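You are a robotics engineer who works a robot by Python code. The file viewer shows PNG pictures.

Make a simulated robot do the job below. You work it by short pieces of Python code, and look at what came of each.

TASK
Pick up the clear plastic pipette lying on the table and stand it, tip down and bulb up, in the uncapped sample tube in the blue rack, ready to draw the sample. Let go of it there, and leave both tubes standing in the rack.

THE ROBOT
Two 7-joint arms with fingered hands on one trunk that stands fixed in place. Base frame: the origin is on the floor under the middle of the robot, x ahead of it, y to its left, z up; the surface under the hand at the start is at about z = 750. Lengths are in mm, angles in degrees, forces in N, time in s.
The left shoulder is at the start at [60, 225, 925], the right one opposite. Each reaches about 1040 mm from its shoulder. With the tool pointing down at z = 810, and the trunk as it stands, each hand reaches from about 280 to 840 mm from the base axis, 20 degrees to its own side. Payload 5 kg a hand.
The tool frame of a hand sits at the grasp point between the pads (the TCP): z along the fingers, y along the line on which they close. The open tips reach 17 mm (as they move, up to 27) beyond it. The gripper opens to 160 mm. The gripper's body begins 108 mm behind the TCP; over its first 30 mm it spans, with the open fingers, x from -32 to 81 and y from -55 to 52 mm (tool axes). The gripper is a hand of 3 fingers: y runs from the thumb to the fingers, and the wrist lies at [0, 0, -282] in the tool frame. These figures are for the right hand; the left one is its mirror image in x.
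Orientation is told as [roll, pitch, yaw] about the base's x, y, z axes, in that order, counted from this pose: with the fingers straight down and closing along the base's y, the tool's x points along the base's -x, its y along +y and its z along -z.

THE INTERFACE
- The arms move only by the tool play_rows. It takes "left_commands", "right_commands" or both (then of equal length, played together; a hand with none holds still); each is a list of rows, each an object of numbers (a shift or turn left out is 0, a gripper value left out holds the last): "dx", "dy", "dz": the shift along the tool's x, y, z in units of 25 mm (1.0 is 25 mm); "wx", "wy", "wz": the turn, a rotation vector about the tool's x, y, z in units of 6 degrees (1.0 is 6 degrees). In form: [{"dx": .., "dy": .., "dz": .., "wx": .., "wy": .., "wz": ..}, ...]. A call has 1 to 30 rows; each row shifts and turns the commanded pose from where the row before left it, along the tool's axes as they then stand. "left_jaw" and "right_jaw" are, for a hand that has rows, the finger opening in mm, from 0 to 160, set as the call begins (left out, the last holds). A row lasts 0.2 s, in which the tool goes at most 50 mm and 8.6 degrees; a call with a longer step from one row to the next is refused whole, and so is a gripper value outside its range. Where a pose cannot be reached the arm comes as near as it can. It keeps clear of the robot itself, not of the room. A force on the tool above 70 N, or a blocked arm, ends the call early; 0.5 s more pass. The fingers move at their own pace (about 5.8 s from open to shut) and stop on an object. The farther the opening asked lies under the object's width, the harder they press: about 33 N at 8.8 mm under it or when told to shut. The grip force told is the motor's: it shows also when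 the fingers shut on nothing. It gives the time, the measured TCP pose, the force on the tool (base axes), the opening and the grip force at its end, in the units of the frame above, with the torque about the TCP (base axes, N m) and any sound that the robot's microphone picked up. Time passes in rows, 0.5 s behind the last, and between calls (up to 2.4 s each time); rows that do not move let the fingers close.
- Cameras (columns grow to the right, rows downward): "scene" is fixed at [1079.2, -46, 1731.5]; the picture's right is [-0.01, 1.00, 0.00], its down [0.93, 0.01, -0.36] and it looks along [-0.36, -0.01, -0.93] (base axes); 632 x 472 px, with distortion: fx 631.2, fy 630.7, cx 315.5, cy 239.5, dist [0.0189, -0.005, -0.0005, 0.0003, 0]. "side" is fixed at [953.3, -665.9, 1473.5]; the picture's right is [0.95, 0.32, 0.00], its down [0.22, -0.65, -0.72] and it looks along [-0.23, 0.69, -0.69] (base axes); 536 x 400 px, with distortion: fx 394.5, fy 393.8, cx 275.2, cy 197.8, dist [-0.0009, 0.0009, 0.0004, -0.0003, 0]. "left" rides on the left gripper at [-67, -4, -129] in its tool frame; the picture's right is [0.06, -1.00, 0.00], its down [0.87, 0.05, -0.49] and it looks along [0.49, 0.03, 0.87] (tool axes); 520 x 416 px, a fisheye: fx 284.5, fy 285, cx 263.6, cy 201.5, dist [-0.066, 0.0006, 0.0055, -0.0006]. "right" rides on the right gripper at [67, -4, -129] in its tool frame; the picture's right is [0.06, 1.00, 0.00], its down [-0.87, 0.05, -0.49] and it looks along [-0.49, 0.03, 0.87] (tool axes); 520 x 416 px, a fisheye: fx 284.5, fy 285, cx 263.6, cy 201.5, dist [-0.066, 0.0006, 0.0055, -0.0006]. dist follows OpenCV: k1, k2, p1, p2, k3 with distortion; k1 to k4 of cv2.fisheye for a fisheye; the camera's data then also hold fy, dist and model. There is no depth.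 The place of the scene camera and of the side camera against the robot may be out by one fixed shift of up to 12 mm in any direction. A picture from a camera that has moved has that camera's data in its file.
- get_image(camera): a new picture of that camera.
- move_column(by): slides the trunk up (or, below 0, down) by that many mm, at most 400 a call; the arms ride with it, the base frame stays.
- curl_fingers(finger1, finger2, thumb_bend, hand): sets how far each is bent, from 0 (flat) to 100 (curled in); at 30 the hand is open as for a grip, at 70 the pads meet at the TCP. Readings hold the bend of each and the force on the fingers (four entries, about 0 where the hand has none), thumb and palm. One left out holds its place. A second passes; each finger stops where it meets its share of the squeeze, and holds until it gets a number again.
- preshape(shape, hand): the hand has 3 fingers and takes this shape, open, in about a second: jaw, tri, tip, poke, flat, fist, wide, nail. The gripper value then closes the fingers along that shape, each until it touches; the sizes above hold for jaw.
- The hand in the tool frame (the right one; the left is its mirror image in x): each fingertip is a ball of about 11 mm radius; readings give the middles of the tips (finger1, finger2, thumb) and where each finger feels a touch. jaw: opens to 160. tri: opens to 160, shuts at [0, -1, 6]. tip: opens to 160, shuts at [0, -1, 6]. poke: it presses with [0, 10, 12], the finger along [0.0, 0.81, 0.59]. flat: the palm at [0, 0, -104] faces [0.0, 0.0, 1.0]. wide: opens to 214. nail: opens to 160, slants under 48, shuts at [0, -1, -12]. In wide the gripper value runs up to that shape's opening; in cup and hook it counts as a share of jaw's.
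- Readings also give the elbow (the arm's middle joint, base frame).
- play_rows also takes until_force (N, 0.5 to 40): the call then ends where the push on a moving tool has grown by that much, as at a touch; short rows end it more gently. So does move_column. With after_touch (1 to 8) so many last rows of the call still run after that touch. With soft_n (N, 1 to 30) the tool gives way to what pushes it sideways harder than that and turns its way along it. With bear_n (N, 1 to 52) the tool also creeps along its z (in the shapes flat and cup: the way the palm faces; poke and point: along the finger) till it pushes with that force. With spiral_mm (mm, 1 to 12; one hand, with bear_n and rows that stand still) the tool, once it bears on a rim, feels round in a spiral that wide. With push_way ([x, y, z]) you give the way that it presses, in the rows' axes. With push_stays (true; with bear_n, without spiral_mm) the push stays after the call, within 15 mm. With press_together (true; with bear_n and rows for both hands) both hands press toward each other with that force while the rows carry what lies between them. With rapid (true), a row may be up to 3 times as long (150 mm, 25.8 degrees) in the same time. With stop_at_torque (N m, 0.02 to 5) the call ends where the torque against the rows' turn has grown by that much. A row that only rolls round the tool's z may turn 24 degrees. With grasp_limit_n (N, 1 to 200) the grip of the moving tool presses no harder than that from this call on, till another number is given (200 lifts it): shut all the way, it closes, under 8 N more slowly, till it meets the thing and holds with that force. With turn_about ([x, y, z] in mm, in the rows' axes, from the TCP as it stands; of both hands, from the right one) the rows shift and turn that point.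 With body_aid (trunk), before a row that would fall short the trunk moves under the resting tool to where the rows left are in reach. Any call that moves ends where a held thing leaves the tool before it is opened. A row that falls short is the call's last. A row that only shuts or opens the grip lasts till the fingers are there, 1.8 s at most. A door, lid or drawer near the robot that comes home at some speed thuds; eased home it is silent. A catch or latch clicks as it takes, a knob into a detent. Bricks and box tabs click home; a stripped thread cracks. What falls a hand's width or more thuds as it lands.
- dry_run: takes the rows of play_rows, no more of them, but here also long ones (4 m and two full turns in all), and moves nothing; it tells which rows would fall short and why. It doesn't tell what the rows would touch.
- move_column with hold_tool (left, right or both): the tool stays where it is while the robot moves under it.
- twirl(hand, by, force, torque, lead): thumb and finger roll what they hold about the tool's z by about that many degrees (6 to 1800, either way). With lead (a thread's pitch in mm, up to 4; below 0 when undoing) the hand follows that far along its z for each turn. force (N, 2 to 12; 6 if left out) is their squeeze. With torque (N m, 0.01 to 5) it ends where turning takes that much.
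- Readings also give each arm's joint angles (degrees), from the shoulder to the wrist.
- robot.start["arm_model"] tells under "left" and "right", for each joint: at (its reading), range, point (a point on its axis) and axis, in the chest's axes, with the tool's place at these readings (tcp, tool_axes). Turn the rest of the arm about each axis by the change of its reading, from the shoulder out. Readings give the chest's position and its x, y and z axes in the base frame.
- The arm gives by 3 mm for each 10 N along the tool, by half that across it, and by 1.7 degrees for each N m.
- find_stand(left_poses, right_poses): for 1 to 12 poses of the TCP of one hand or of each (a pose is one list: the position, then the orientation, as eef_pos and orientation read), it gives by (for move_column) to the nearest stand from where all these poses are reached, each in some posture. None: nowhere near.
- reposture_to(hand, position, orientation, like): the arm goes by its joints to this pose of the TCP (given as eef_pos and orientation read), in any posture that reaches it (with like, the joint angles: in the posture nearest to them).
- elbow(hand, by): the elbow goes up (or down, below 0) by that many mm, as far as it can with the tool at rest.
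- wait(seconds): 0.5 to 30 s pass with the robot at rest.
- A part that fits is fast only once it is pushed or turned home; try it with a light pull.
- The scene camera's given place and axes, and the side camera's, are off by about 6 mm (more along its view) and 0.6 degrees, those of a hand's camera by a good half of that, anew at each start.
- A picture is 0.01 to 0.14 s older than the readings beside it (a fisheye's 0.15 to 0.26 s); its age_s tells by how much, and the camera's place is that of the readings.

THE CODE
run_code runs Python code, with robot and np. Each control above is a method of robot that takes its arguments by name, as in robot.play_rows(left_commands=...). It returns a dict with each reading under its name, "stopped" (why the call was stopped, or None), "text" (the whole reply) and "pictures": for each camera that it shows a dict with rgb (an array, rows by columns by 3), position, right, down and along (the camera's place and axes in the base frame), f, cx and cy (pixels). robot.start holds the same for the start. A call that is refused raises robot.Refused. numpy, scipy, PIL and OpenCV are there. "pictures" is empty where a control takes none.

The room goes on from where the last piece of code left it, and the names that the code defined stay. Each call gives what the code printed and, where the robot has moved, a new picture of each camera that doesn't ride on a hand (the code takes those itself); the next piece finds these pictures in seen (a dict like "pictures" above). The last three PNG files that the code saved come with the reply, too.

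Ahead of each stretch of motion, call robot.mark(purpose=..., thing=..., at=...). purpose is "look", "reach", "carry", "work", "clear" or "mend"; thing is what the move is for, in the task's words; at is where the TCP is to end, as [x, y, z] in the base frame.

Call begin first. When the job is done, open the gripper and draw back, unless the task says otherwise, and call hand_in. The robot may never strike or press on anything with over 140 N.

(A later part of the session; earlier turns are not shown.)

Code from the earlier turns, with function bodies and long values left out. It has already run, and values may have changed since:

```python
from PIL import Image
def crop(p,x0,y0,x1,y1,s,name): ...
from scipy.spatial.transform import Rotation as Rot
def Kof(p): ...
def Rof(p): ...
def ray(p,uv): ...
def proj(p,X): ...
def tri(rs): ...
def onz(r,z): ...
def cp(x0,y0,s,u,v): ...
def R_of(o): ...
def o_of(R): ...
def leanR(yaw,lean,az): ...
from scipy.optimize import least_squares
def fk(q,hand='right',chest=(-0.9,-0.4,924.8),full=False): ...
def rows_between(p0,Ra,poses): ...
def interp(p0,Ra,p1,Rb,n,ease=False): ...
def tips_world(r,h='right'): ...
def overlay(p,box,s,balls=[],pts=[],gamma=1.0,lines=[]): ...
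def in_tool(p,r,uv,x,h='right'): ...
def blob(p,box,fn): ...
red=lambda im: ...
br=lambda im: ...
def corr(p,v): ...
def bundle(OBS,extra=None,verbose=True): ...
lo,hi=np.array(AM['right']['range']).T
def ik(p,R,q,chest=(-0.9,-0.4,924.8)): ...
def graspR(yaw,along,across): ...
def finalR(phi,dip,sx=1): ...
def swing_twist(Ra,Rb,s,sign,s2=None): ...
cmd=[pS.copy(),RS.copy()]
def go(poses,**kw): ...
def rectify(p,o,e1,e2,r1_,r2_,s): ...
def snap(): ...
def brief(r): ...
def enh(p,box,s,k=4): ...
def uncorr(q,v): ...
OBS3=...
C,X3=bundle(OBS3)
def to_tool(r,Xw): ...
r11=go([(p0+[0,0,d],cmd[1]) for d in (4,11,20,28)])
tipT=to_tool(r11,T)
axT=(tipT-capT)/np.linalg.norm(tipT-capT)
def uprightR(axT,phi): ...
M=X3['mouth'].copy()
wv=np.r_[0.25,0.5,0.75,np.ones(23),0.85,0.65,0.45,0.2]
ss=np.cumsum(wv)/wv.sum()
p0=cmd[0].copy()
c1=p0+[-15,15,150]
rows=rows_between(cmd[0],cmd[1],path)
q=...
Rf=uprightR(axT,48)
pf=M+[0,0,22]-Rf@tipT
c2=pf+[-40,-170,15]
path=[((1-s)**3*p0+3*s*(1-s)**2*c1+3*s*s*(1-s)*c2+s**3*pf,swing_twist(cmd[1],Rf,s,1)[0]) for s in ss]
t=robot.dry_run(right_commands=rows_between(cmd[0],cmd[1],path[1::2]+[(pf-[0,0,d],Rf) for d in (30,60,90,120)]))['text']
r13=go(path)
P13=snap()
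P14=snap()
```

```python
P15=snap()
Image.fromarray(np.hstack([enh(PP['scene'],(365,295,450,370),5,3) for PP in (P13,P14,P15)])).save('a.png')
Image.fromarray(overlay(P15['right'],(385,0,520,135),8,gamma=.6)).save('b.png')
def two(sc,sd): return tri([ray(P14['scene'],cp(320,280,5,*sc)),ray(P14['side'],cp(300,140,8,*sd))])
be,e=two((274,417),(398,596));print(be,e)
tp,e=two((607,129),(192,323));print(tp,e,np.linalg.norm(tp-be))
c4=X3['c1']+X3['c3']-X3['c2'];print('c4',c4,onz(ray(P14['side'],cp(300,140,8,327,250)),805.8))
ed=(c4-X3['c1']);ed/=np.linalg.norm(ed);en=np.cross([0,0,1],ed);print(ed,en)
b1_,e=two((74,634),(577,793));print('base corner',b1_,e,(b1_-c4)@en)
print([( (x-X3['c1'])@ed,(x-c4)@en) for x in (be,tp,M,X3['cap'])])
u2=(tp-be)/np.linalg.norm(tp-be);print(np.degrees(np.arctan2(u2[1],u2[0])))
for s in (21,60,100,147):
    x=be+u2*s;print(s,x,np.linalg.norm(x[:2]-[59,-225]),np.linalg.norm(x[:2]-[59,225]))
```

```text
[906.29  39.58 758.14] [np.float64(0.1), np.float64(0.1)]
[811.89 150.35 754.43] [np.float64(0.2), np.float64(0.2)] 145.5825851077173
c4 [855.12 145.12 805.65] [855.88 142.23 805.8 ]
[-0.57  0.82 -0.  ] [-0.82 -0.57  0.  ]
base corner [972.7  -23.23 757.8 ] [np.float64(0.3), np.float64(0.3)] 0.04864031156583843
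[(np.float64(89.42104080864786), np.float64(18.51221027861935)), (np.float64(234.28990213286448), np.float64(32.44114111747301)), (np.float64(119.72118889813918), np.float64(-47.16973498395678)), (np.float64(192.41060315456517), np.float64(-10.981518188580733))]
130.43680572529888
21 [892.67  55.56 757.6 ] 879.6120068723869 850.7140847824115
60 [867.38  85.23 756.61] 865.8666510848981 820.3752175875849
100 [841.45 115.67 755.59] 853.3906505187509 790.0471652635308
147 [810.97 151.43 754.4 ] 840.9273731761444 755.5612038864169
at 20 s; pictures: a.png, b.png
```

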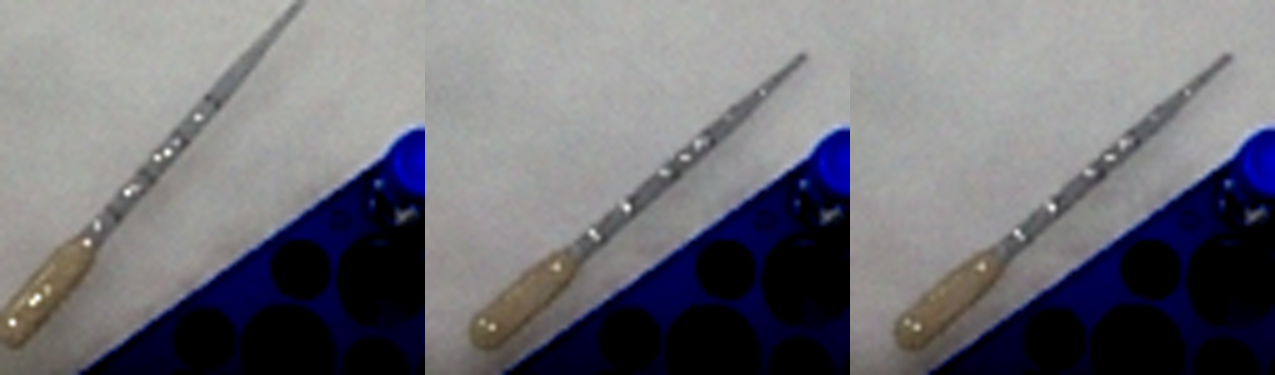

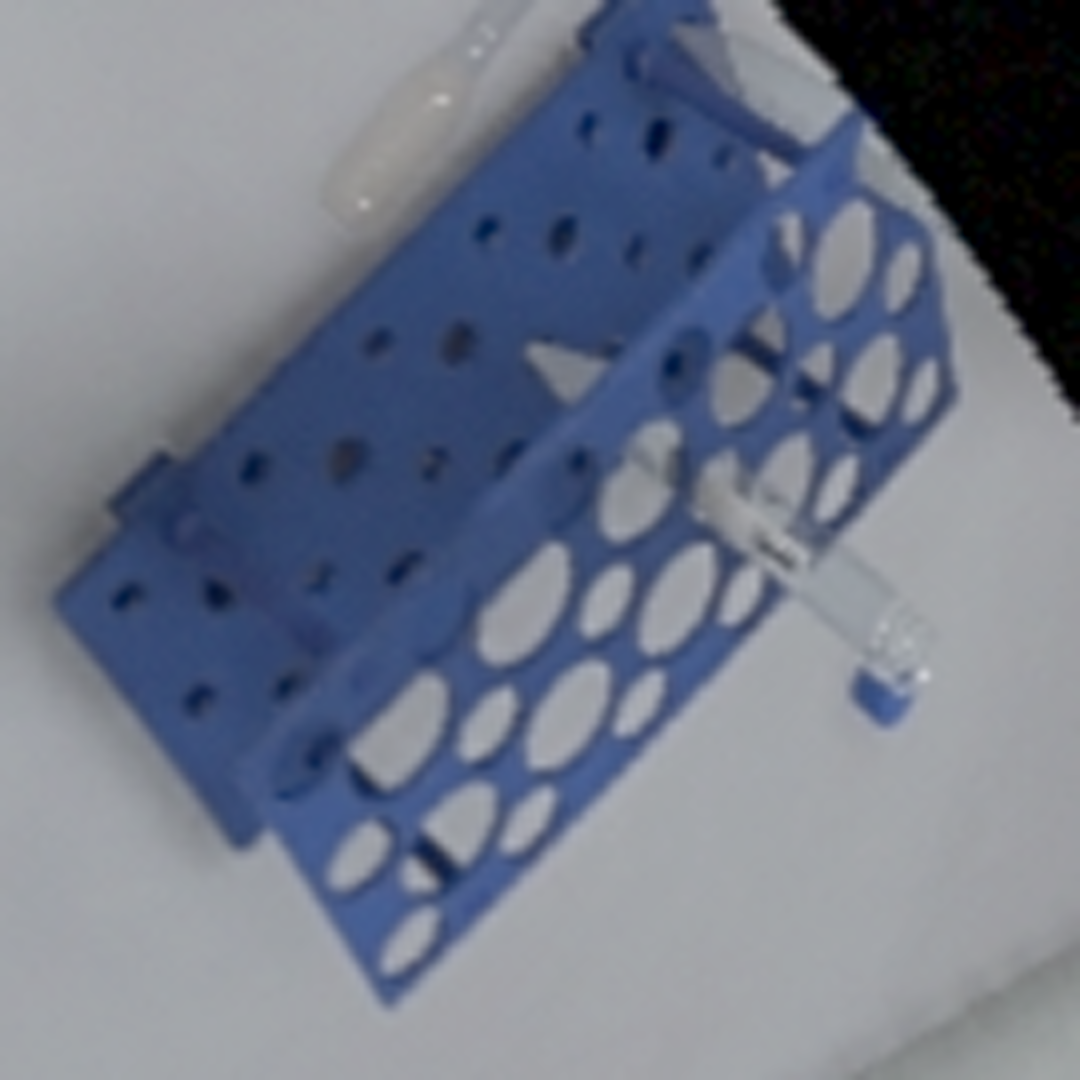

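```python
def ikh(p,R,q,hand):
    def res(x):
        pp,RR=fk(x,hand=hand);return np.r_[pp-p,5*Rot.from_matrix(RR@R.T).as_rotvec(degrees=True),0.05*(x-q)*np.array([2,2,2,1,1,1,.5])]
    s=least_squares(res,np.clip(q,lo+.01,hi-.01),bounds=(lo,hi));return s.x,np.linalg.norm(s.fun[:6])
def ev(a): return np.array([np.cos(np.radians(a)),np.sin(np.radians(a)),0])
def rakeR(azp,L): return Rot.from_rotvec(-ev(azp)*L,degrees=True).as_matrix()@R_of([0,0,azp-180])
Lr=28;Rr=rakeR(132,Lr);print(Rr[:,2],Rr[:,1])
FMl=np.array([0,41,6.])
fa=be+u2*38+ev(40.4)*12.3;fm=fa+ev(132)*15;fm[2]=762
print('finger 1 from rack edge',(fa-c4)@en,fm)
pL=np.array(r13['left_eef_pos']);RL=R_of(r13['left_orientation'])
hov=fm+[0,0,45]+ev(222)*14
path=interp(pL,RL,hov-Rr@FMl,Rr,5)+[(fm-Rr@FMl,Rr)]
x=fm.copy()
for i in range(4):
    x=x+ev(222-10*(i+.5))*135/4;R=rakeR(132-10*(i+1),Lr);path.append((x-R@FMl,R))
g=x+ev(182)*13-ev(92)*32;g[2]=750;Rgl=R_of([0,0,-88]);path+=[(g+[0,0,25],Rgl),(g,Rgl),(g+[0,0,30],Rgl)]
Rfl=finalR(-33,0,-1);pfl=M+[0,0,146]
for s in np.linspace(0,1,9)[1:]: path.append(((g+[0,0,30])*(1-s)+pfl*s+np.array([-30,0,40])*np.sin(np.pi*s),swing_twist(Rgl,Rfl,s,0)[0]))
path+=[(pfl-[0,0,d],Rfl) for d in (40,80,115)]
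q=np.array(r13['left_joint angles'])
for i,(p,R) in enumerate(path):
    q,e=ikh(p,R,q,'left');print(i,p.round(),q.round(),round(e,1),round(np.linalg.norm(p-282*R[:,2]-[59,225,925])))
print(robot.dry_run(left_commands=rows_between(pL,RL,path))['text'])
```

```text
[ 0.35  0.31 -0.88] [0.66 0.59 0.47]
finger 1 from rack edge 9.90365422769171 [880.98  87.61 762.  ]
0 [ 711.  197. 1013.] [-22.  47. -21.  38. -51. 121.  45.] 0.1 740
1 [744. 161. 958.] [-25.  51. -19.  43. -50. 107.  49.] 0.0 732
2 [777. 124. 903.] [-26.  56. -18.  44. -50.  96.  50.] 0.0 730
3 [809.  88. 848.] [-27.  63. -17.  42. -51.  88.  50.] 0.0 733
4 [842.  52. 793.] [-27.  72. -16.  37. -53.  81.  48.] 0.0 742
5 [852.  62. 748.] [-25.  75. -16.  36. -52.  77.  50.] 0.0 742
6 [821.  47. 748.] [-28.  65. -15.  58. -52.  62.  55.] 0.1 699
7 [788.  37. 748.] [-30.  58. -14.  73. -53.  50.  56.] 0.0 655
8 [754.  34. 748.] [-30.  52. -13.  85. -54.  40.  55.] 0.0 610
9 [719.  37. 748.] [-30.  46. -13.  95. -55.  31.  52.] 0.0 567
10 [746.   6. 775.] [-23.  67. -10.  42. -38.  94.  -5.] 0.3 733
11 [746.   6. 750.] [-23.  68. -10.  44. -37.  90.  -3.] 0.0 729
12 [746.   6. 780.] [-24.  67. -10.  41. -38.  95.  -5.] 0.0 734
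13 [759.  18. 823.] [-23.  55.  -9.  57. -30.  75.   8.] 0.1 700
14 [774.  30. 863.] [-22.  46.  -9.  68. -23.  58.  18.] 0.1 670
15 [792.  42. 899.] [-20.  40.  -8.  76. -14.  43.  23.] 0.0 644
16 [815.  54. 930.] [-16.  37.  -6.  81.  -1.  29.  23.] 0.0 626
17 [841.  66. 954.] [-9. 36.  0. 84. 23. 18.  9.] 0.1 615
18 [872.  78. 973.] [ -1.  38.   6.  84.  73.  15. -36.] 0.3 615
19 [907.  90. 987.] [  1.  42.   6.  80. 102.  26. -65.] 0.1 627
20 [943. 102. 999.] [  4.  49.   6.  73. 107.  39. -71.] 0.0 652
21 [943. 102. 959.] [  5.  52.   5.  74. 109.  43. -76.] 0.0 649
22 [943. 102. 919.] [  6.  55.   5.  75. 111.  46. -81.] 0.0 648
23 [943. 102. 884.] [  7.  58.   5.  74. 111.  49. -84.] 0.0 649
every row is in reach
left fingertips at the last pose, as now bent (base frame): [[997.0, 175.0, 901.0], [997.0, 175.0, 871.0], [897.0, 22.0, 885.0]]
at 20 s; pictures: scene, side
```

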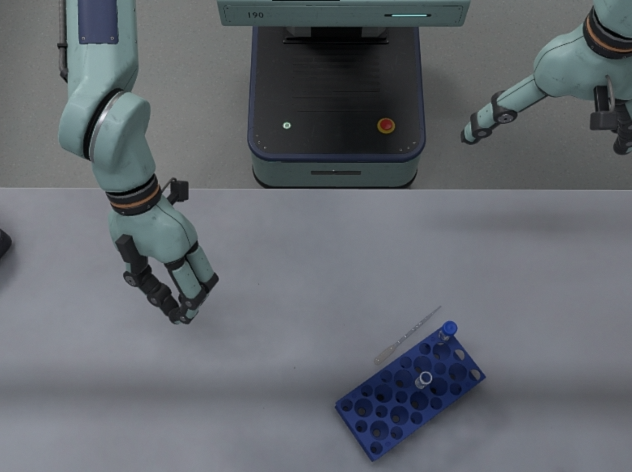

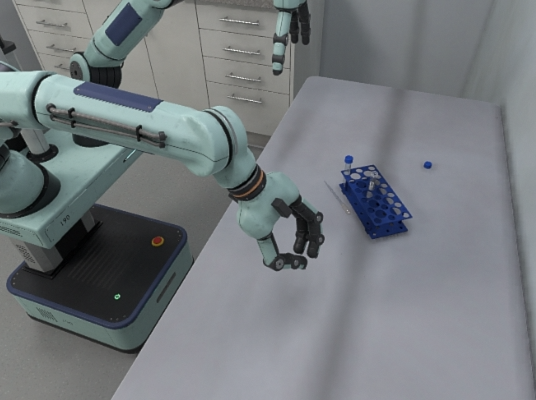

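```python
FMl=np.array([0,45,6.])
robot.mark(purpose='mend',thing='clear plastic pipette',at=(hov-Rr@FMl).tolist())
r16=robot.curl_fingers(finger1=53,finger2=53,thumb_bend=90,hand='left')
cl=[np.array(r16['left_eef_pos']),R_of(r16['left_orientation'])]
def briefL(r):
    print('\n'.join(l for l in r['text'].split('\n') if not l.startswith(('right','chest axes','trunk'))))
briefL(r16)
pl=interp(cl[0],cl[1],hov-Rr@FMl,Rr,20,ease=True)
pr=interp(cmd[0],cmd[1],np.array([745,-345,965.]),cmd[1],14,ease=True);pr+=[pr[-1]]*6
r17=robot.play_rows(left_commands=rows_between(cl[0],cl[1],pl),right_commands=rows_between(cmd[0],cmd[1],pr),right_jaw=70)
cl[:]=[np.array(r17['left_eef_pos']),R_of(r17['left_orientation'])]
print(r17['text']);print(tips_world(r17,'left'))
def snapL(): return {c:robot.get_image(camera=c)['pictures'][c] for c in ['scene','side','left']}
def cc(PP): return {c:corr(PP[c],C[c]) for c in PP}
W17=snapL();Q=cc(W17)
bl=[(x,10.5) for x in tips_world(r17,'left')]
Image.fromarray(overlay(Q['left'],(0,0,420,400),3,bl,[be,tp,M,X3['c1'],c4],gamma=.7)).save('a.png')
Image.fromarray(overlay(Q['scene'],(320,270,480,410),7,bl,gamma=.7)).save('b.png')
Image.fromarray(overlay(Q['side'],(280,130,410,240),8,bl,gamma=.7)).save('c.png')
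```

```text
time_s: 21.6
left_eef_pos: [679.0, 232.8, 1067.5]
left_orientation: [0.0, 0.1, 0.0]
left_force: [0.2, 1.1, 0.2]
left_mean force: [0.12, 0.14, 0.1]
left_torque: [0.03, -0.02, 0.01]
left_width: 40.6
left_gripper_force: 0.0
left_shape: fingers
left_bend: [47.0, 47.0, 70.0]
left_finger forces: [0.0, 0.1, 0.1, 0.0, 0.1, 0.1]
left_fingertips: [[-15.3, 54.9, 10.1], [15.3, 54.8, 10.0], [0.2, 3.1, 1.2]]
left_joint angles: [-18.9, 45.2, -23.9, 28.3, -58.3, 141.2, 35.5]
left_elbow: [360.9, 232.8, 1195.6]
chest position: [-0.9, -0.4, 924.8]
time_s: 26.1
left_eef_pos: [838.9, 50.2, 793.9]
left_orientation: [27.9, -0.1, -47.8]
left_force: [-0.1, -0.2, 0.0]
left_torque: [0.0, -0.02, 0.01]
left_width: 33.3
left_gripper_force: 0.0
left_shape: fingers
left_bend: [53.0, 53.0, 92.0]
left_finger forces: [0.0, 0.0, 0.0, 0.1, 0.0, 0.1]
left_fingertips: [[-14.8, 44.9, 5.8], [14.4, 45.4, 6.5], [0.3, 23.8, -33.6]]
left_joint angles: [-27.6, 71.4, -15.6, 37.7, -54.1, 81.3, 49.1]
left_elbow: [414.7, 95.4, 1069.3]
right_eef_pos: [746.3, -346.2, 965.6]
right_orientation: [22.0, -22.7, -27.4]
right_force: [0.1, 0.2, 0.9]
right_torque: [-0.01, 0.0, -0.03]
right_width: 69.2
right_gripper_force: 0.1
right_shape: jaw
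right_bend: [53.0, 53.0, 53.0]
right_finger forces: [0.0, 0.1, 0.0, 0.1, 0.0, 0.0]
right_fingertips: [[14.7, 44.9, 6.1], [-15.1, 44.5, 7.3], [0.2, -47.5, 5.6]]
right_joint angles: [9.1, 23.6, 4.1, 77.5, -24.1, 57.2, -89.3]
right_elbow: [253.6, -375.1, 1247.5]
left joints allow a turn about the tool's z of: [220.0, -130.0]
right joints allow a turn about the tool's z of: [350.0, -90.0]
trunk travel left (down, up): [-313.0, 277.0]
chest position: [-0.9, -0.5, 924.8]
chest axes: [[1.0, 0.0, -0.0001], [0.0, 1.0, 0.0001], [0.0001, -0.0001, 1.0]]
[[880.23  67.73 809.81]
 [861.19  89.88 809.37]
 [842.59  54.04 834.73]]
at 26 s; pictures: scene, side, a.png, b.png, c.png
```

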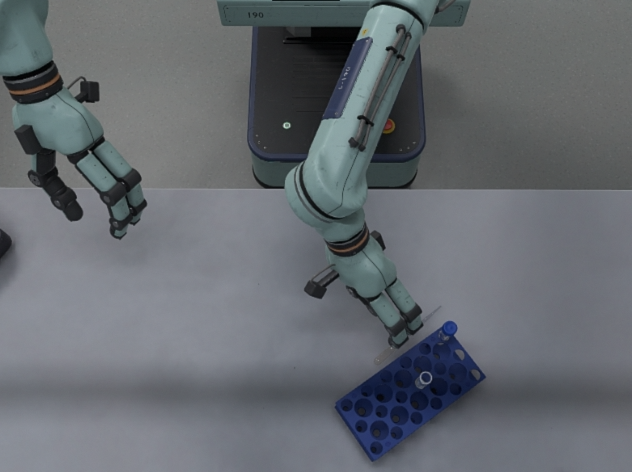

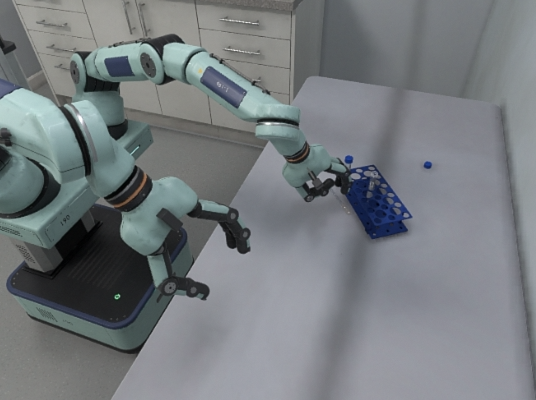

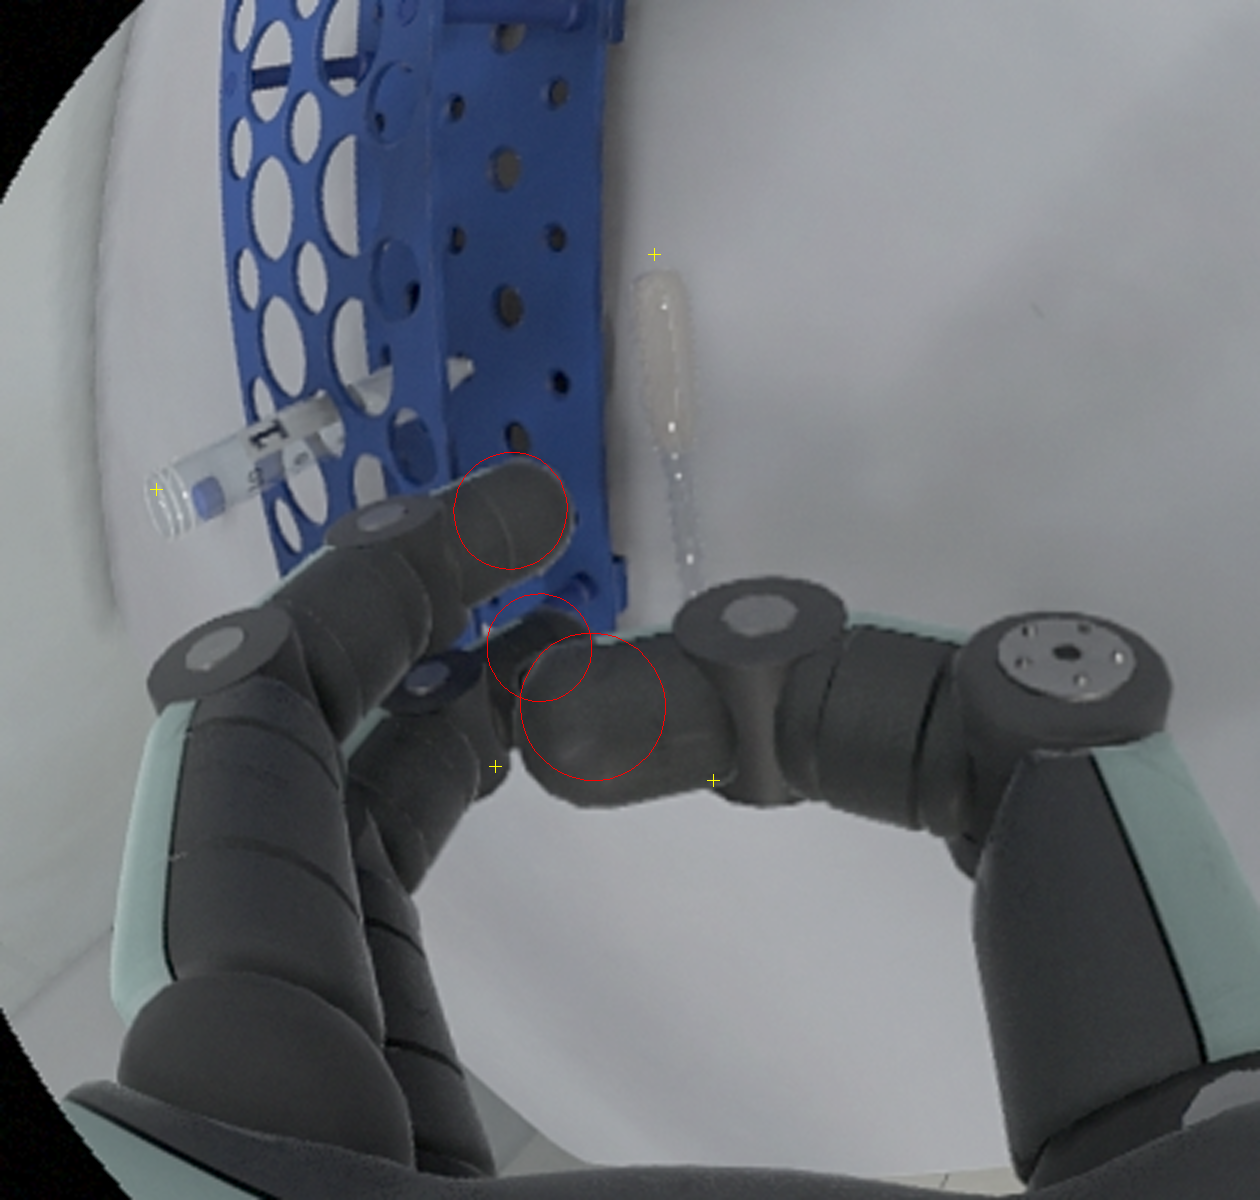

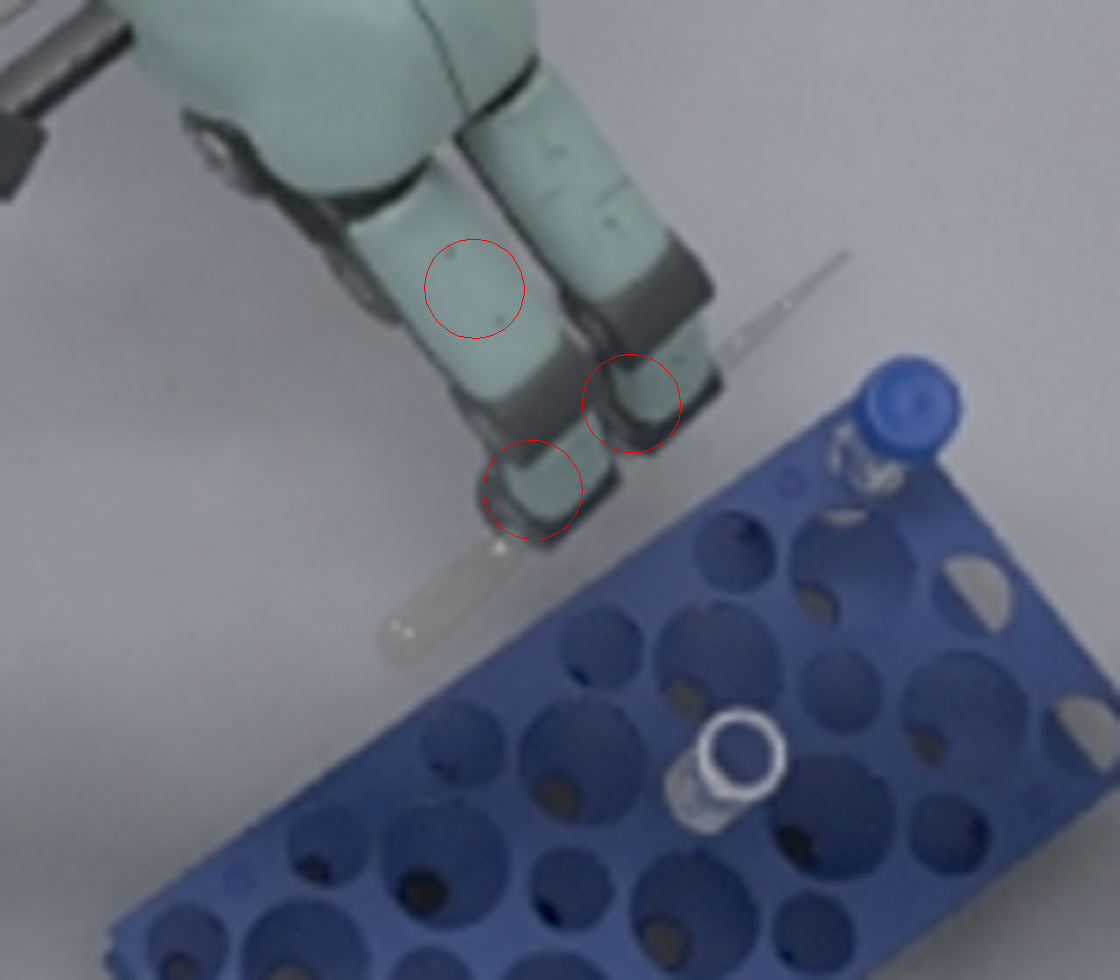

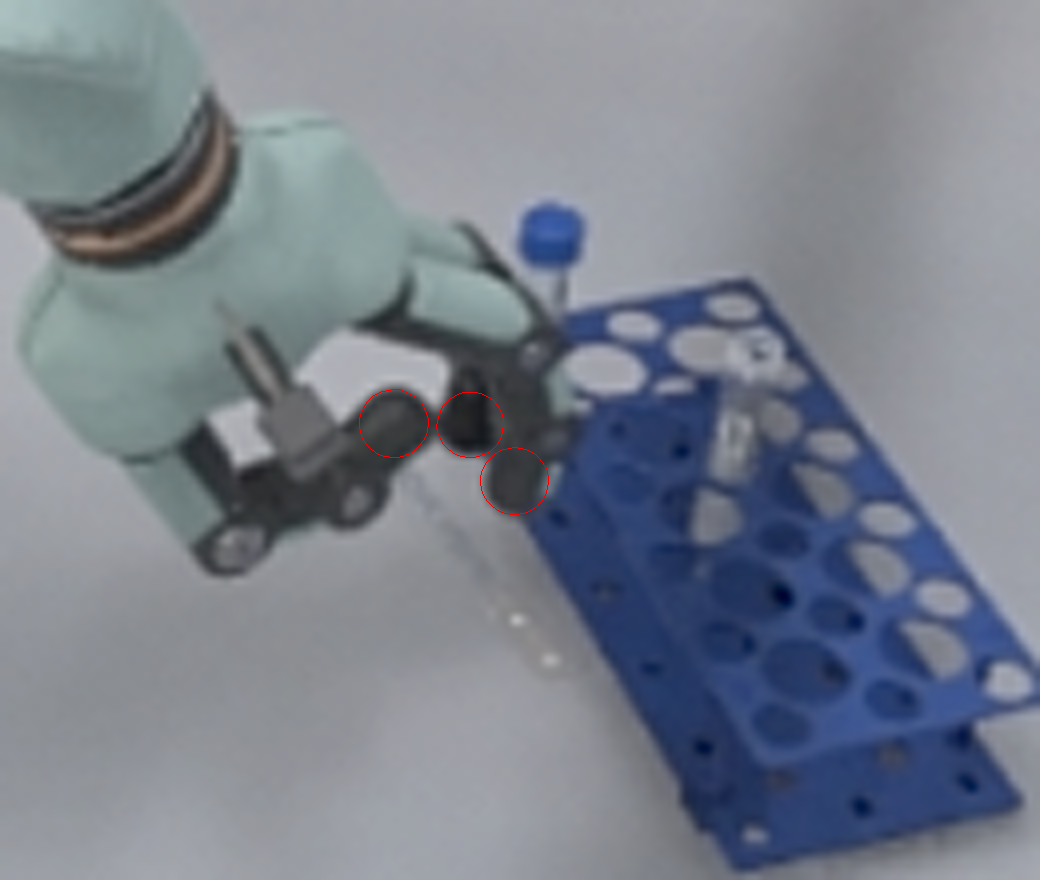

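```python
T17=tips_world(r17,'left');R14={c:uncorr(P14[c],C[c]) for c in P14}
OBS4=OBS3+[('scene',R14['scene'],'be2',cp(320,280,5,274,417),.6),('side',R14['side'],'be2',cp(300,140,8,398,596),.8),('left',W17['left'],'be2',cp(0,0,3,658,269),.7),
('scene',R14['scene'],'nk2',cp(320,280,5,376,329),.7),('side',R14['side'],'nk2',cp(300,140,8,335,510),1.),('left',W17['left'],'nk2',cp(0,0,3,673,450),1.),
('scene',R14['scene'],'tp2',cp(320,280,5,607,129),.6),('side',R14['side'],'tp2',cp(300,140,8,192,323),.7),
('left',W17['left'],'mouth',cp(0,0,3,158,506),1.)]
OBS4+=[('left',W17['left'],T17[0],cp(0,0,3,517,517),1.2),('left',W17['left'],T17[2],cp(0,0,3,599,725),1.5),('side',W17['side'],T17[0],cp(280,130,8,515,484),.6),('side',W17['side'],T17[1],cp(280,130,8,471,426),.6)]
C,X4=bundle(OBS4)
Q=cc(W17);RLn=R_of(r17['left_orientation'])
for nm,uv,x,rad in [('t pip',(1067,652),-16,15),('t dip',(760,615),-13.5,13),('f dip',(384,515),-27,11.5),('f pip',(214,650),-28.5,13)]:
    p=in_tool(Q['left'],r17,cp(0,0,3,*uv),x,'left');p[0]=0;w=RLn@(p-FMl);print(nm,p,'out',round(w@ev(42),1),'up',round(w[2],1))
for nm,uv,x in [('t pip edge',(1100,613),-15),('t pip edge',(1150,635),-15),('t pip edge',(1172,690),-15),('t dip edge',(770,577),-13),('t dip edge',(825,590),-13),('f dip edge',(325,533),-26.5),('f pip edge',(147,683),-28)]:
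    p=in_tool(Q['left'],r17,cp(0,0,3,*uv),x,'left');p[0]=0;w=RLn@(p-FMl);print(nm,p,'out',round(w@ev(42),1),'up',round(w[2],1))
c4=X4['c1']+X4['c3']-X4['c2']
print([(X4[k]-c4)@en for k in ('be2','nk2','tp2')])
print('base edge',[(onz(ray(Q['left'],cp(0,0,3,*uv)),755)-c4)@en for uv in [(602,250),(605,420),(611,540)]])
print('top edge',[(onz(ray(Q['left'],cp(0,0,3,*uv)),805.5)-c4)@en for uv in [(431,100),(432,250),(441,420)]])
```

```text
rms 0.6430602951452258 max 1.875279807485247
scene [ -2.37   0.21 -17.36   0.34   0.03   0.46]
side [  3.29   0.94 -11.93  -0.32  -0.39   0.05]
right [-0.79  2.66  5.91 -0.51 -0.05  0.08]
left [ 1.21 -2.99 -1.2   0.22  0.33  0.05]
be2 [905.49  40.62 757.94] [0.76 1.02 1.6 ]
bulb_end [ 849.93 -323.27  759.59] [0.55 0.37 0.88]
c1 [972.43 -22.63 805.74] [0.89 1.02 1.65]
c2 [1051.17   30.49  805.9 ] [0.92 1.06 1.55]
c3 [933.35 198.73 805.83] [1.06 1.44 1.72]
cap [870.98 141.38 855.58] [1.07 1.46 2.56]
estop [173.47 129.47 273.31] [4.95 3.13 7.5 ]
led [ 174.53 -138.01  267.13] [4.64 2.38 7.03]
mouth [942.04 102.85 853.65] [0.8  1.06 1.1 ]
neck [ 882.44 -294.68  758.15] [0.64 0.48 0.88]
nk2 [878.19  72.8  757.49] [0.75 1.33 1.87]
tip [ 960.14 -225.35  754.6 ] [0.74 0.58 0.88]
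tipp7 [ 953.72 -217.76  755.21] [0.77 0.64 0.94]
tipp9 [ 952.84 -219.43  753.34] [0.77 0.64 0.97]
tp2 [811.31 150.74 754.45] [1.37 1.69 3.48]
t pip [  0.   -37.11 -47.7 ] out -97.7 up 9.0
t dip [  0.    -0.26 -30.49] out -57.1 up 11.1
f dip [  0.    58.75 -16.27] out 1.7 up 26.1
f pip [  0.    65.29 -58.21] out -12.1 up 66.2
t pip edge [  0.   -44.86 -37.6 ] out -99.8 up -3.5
t pip edge [  0.   -49.85 -43.77] out -107.1 up -0.4
t pip edge [  0.   -48.18 -55.75] out -111.2 up 11.0
t dip edge [  0.    -1.36 -18.7 ] out -52.5 up 0.1
t dip edge [  0.    -9.17 -23.6 ] out -61.7 up 0.8
f dip edge [  0.    68.91 -19.73] out 9.1 up 33.9
f pip edge [  0.    74.01 -64.65] out -7.4 up 76.0
[np.float64(18.440211846774513), np.float64(22.379704254335536), np.float64(32.56087668146147)]
base edge [np.float64(0.38086334429597923), np.float64(0.4547800177781682), np.float64(0.6377243458827282)]
top edge [np.float64(1.4658071790147384), np.float64(1.2833573308235828), np.float64(0.15230443094958515)]
at 26 s; pictures: none, as the robot has not moved
```

```python
def goL(poses,**kw):
    r=robot.play_rows(left_commands=rows_between(cl[0],cl[1],poses),**kw)
    if r['stopped']: cl[:]=[np.array(r['left_eef_pos'],float),R_of(r['left_orientation'])]
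    else: cl[:]=[np.array(poses[-1][0],float),poses[-1][1]]
    return r
be=X4['be2'];u2=(X4['tp2']-be)/np.linalg.norm(X4['tp2']-be)
Lr=29;Rr=rakeR(132,Lr)
fa=be+u2*42;fa=fa-en*((fa-c4)@en-10.8);fm=fa+ev(132)*15;fm[2]=762.8
now=cl[0]+cl[1]@FMl;print(now,fm,(now-fm)@en,(now-fm)@ed)
w1=fm+en*7+[0,0,19]
path=interp(cl[0],cl[1],w1-Rr@FMl,Rr,6)+[(fm+en*b+[0,0,h]-Rr@FMl,Rr) for b,h in [(5.3,15),(3.7,11),(2.3,7.5),(1.2,4.5),(.5,2),(0,0)]]
robot.mark(purpose='mend',thing='clear plastic pipette',at=path[-1][0].tolist())
r18=goL(path,until_force=3);briefL(r18);print(tips_world(r18,'left'),(tips_world(r18,'left')-c4)@en)
W18=snapL();Q=cc(W18)
Image.fromarray(overlay(Q['left'],(60,60,360,300),4,gamma=.7)).save('a.png')
Image.fromarray(overlay(Q['scene'],(320,270,480,410),7,gamma=.7)).save('b.png')
Image.fromarray(overlay(Q['side'],(280,130,410,240),8,gamma=.7)).save('c.png')
```

```text
[870.42  78.82 809.65] [877.78  90.39 762.8 ] 12.657976454123716 -5.2929004215533935
time_s: 29.0
left_eef_pos: [846.7, 62.4, 744.3]
left_orientation: [29.1, 0.1, -48.3]
left_force: [0.2, 0.4, 0.6]
left_torque: [0.04, -0.01, -0.02]
left_width: 33.3
left_gripper_force: 0.5
left_shape: fingers
left_bend: [53.0, 53.0, 94.0]
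left_finger forces: [0.3, 0.0, 0.1, 0.0, 0.0, 0.0]
left_fingertips: [[-14.8, 44.9, 5.8], [14.4, 45.4, 6.5], [0.3, 23.8, -33.6]]
left_touch: [[-18.3, 44.5, 18.8], -, -]
left_joint angles: [-26.2, 73.0, -15.8, 41.9, -53.8, 73.6, 54.4]
left_elbow: [421.1, 94.9, 1058.1]
left joints allow a turn about the tool's z of: [230.0, -120.0]
chest position: [-0.9, -0.5, 924.8]
[[887.96  79.3  761.04]
 [869.12 101.62 760.73]
 [849.87  65.53 785.23]] [10.65 13.31 49.75]
at 29 s; pictures: scene, side, a.png, b.png, c.png
```

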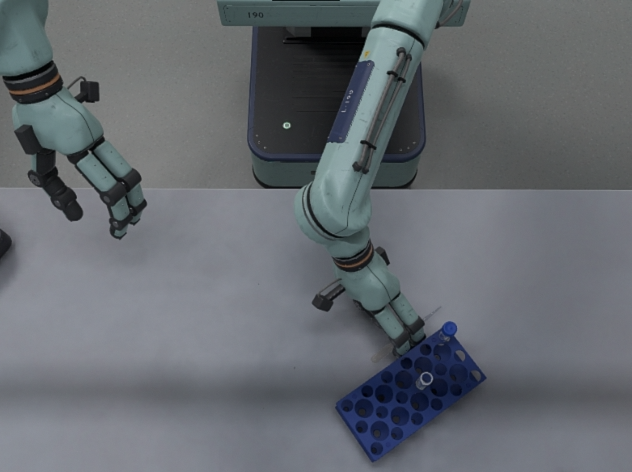

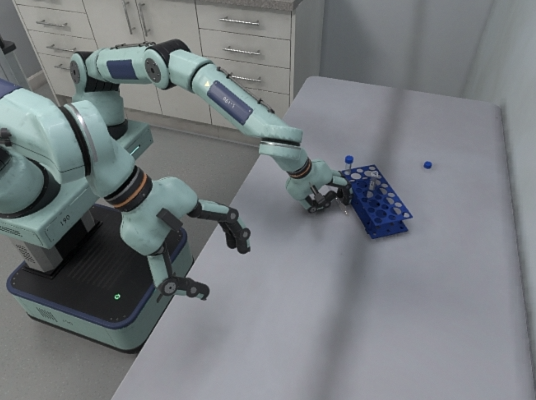

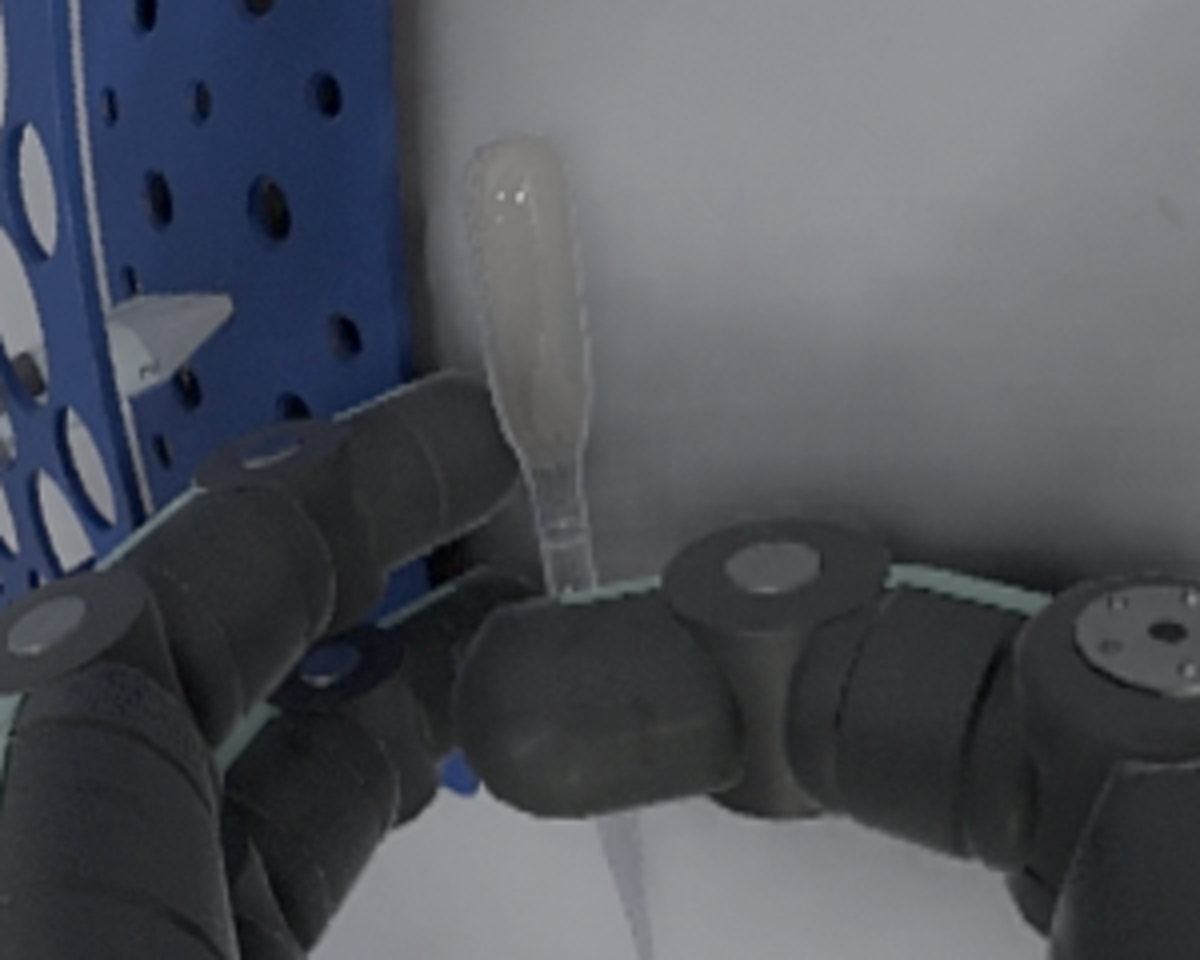

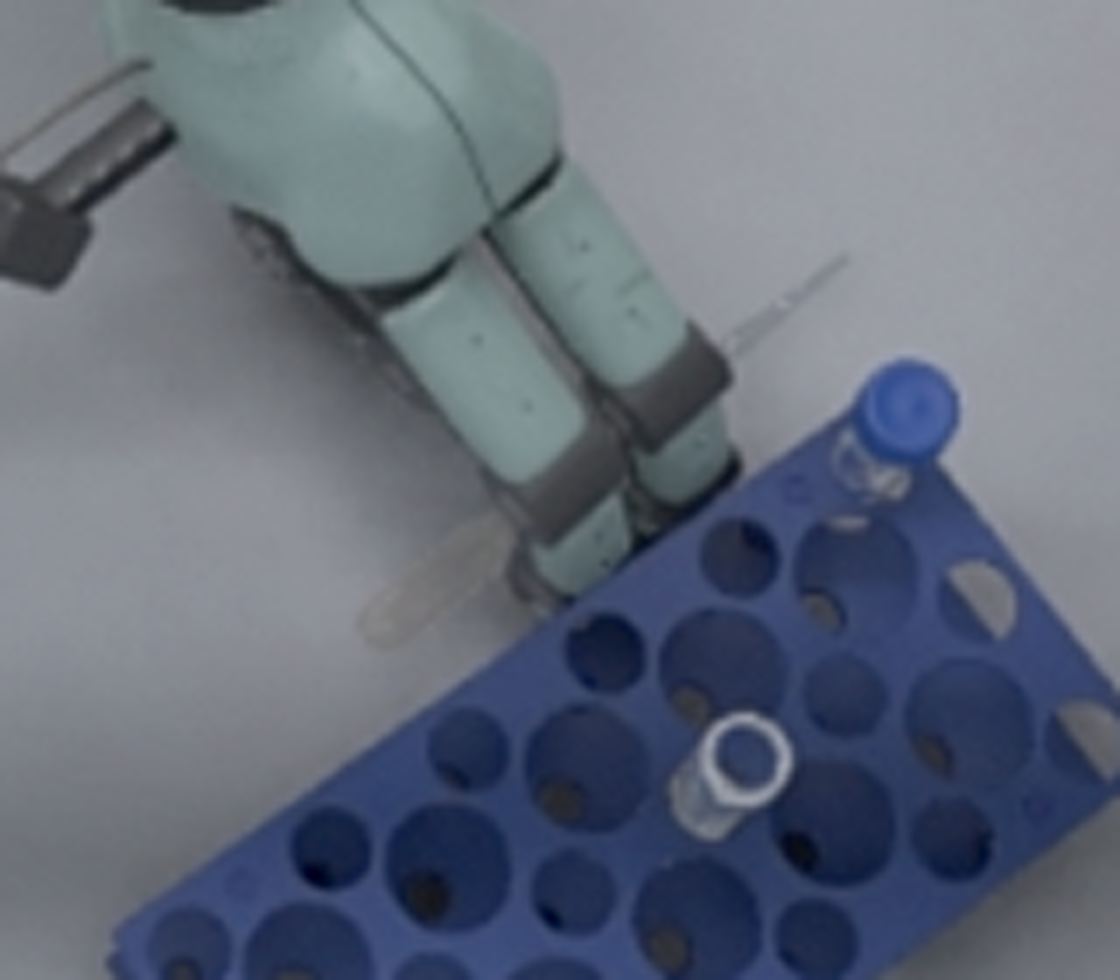

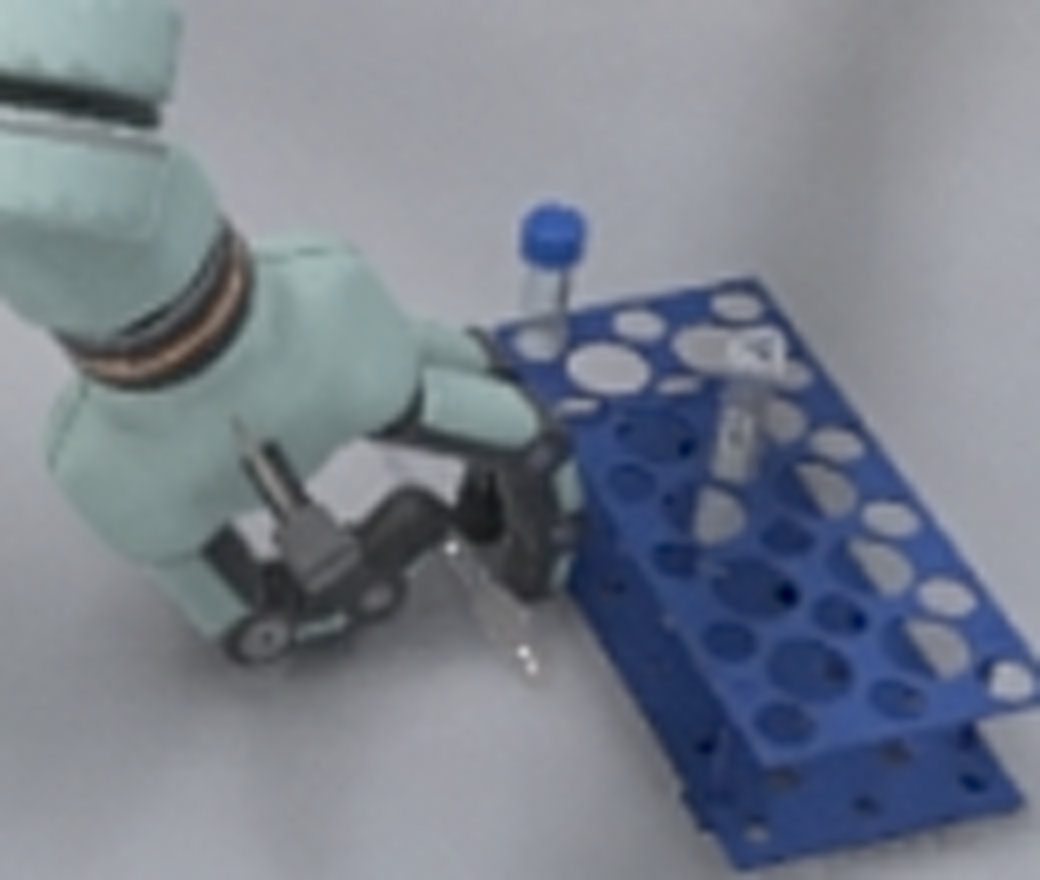

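```python
cl[:]=[np.array(r18['left_eef_pos']),R_of(r18['left_orientation'])]
x0=cl[0]+cl[1]@FMl;print(x0)
def rake(d):
    ds=np.linspace(0,d,60);a=222-40*ds/135
    x=x0+np.array([np.trapezoid(np.cos(np.radians(a)),ds),np.trapezoid(np.sin(np.radians(a)),ds),0])
    L=29-19*max(0,d-10)/125;x[2]=761.3+(12.3*np.cos(np.radians(L-7))-11.4)
    R=rakeR(132-40*d/135,L);return x-R@FMl,R
path=[rake(d) for d in (2,6,11,16,22,28,34,39,43,45)]
robot.mark(purpose='mend',thing='clear plastic pipette',at=rake(135)[0].tolist())
r19=goL(path);briefL(r19);print(tips_world(r19,'left'))
W19=snapL();Q=cc(W19)
Image.fromarray(overlay(Q['left'],(60,60,360,330),4,gamma=.7)).save('a.png')
Image.fromarray(overlay(Q['scene'],(320,250,480,390),7,gamma=.7)).save('b.png')
```

```text
[878.26  90.48 760.94]
time_s: 31.3
left_eef_pos: [802.7, 42.5, 748.8]
left_orientation: [23.7, -0.1, -61.0]
left_force: [0.5, -0.2, 0.5]
left_torque: [0.03, 0.01, 0.01]
left_width: 33.0
left_gripper_force: 0.0
left_shape: fingers
left_bend: [53.0, 53.0, 94.0]
left_finger forces: [0.0, 0.1, 0.0, 0.1, 0.0, 0.0]
left_fingertips: [[-14.8, 44.9, 5.8], [14.4, 45.4, 6.5], [0.3, 23.8, -33.6]]
left_joint angles: [-25.1, 62.2, -8.4, 60.8, -53.6, 62.9, 51.2]
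left_elbow: [399.2, 133.0, 1122.7]
left joints allow a turn about the tool's z of: [230.0, -180.0]
chest position: [-0.3, 0.9, 924.3]
[[847.86  50.64 761.56]
 [834.35  76.53 761.07]
 [809.77  46.84 789.13]]
at 31 s; pictures: scene, side, a.png, b.png
```

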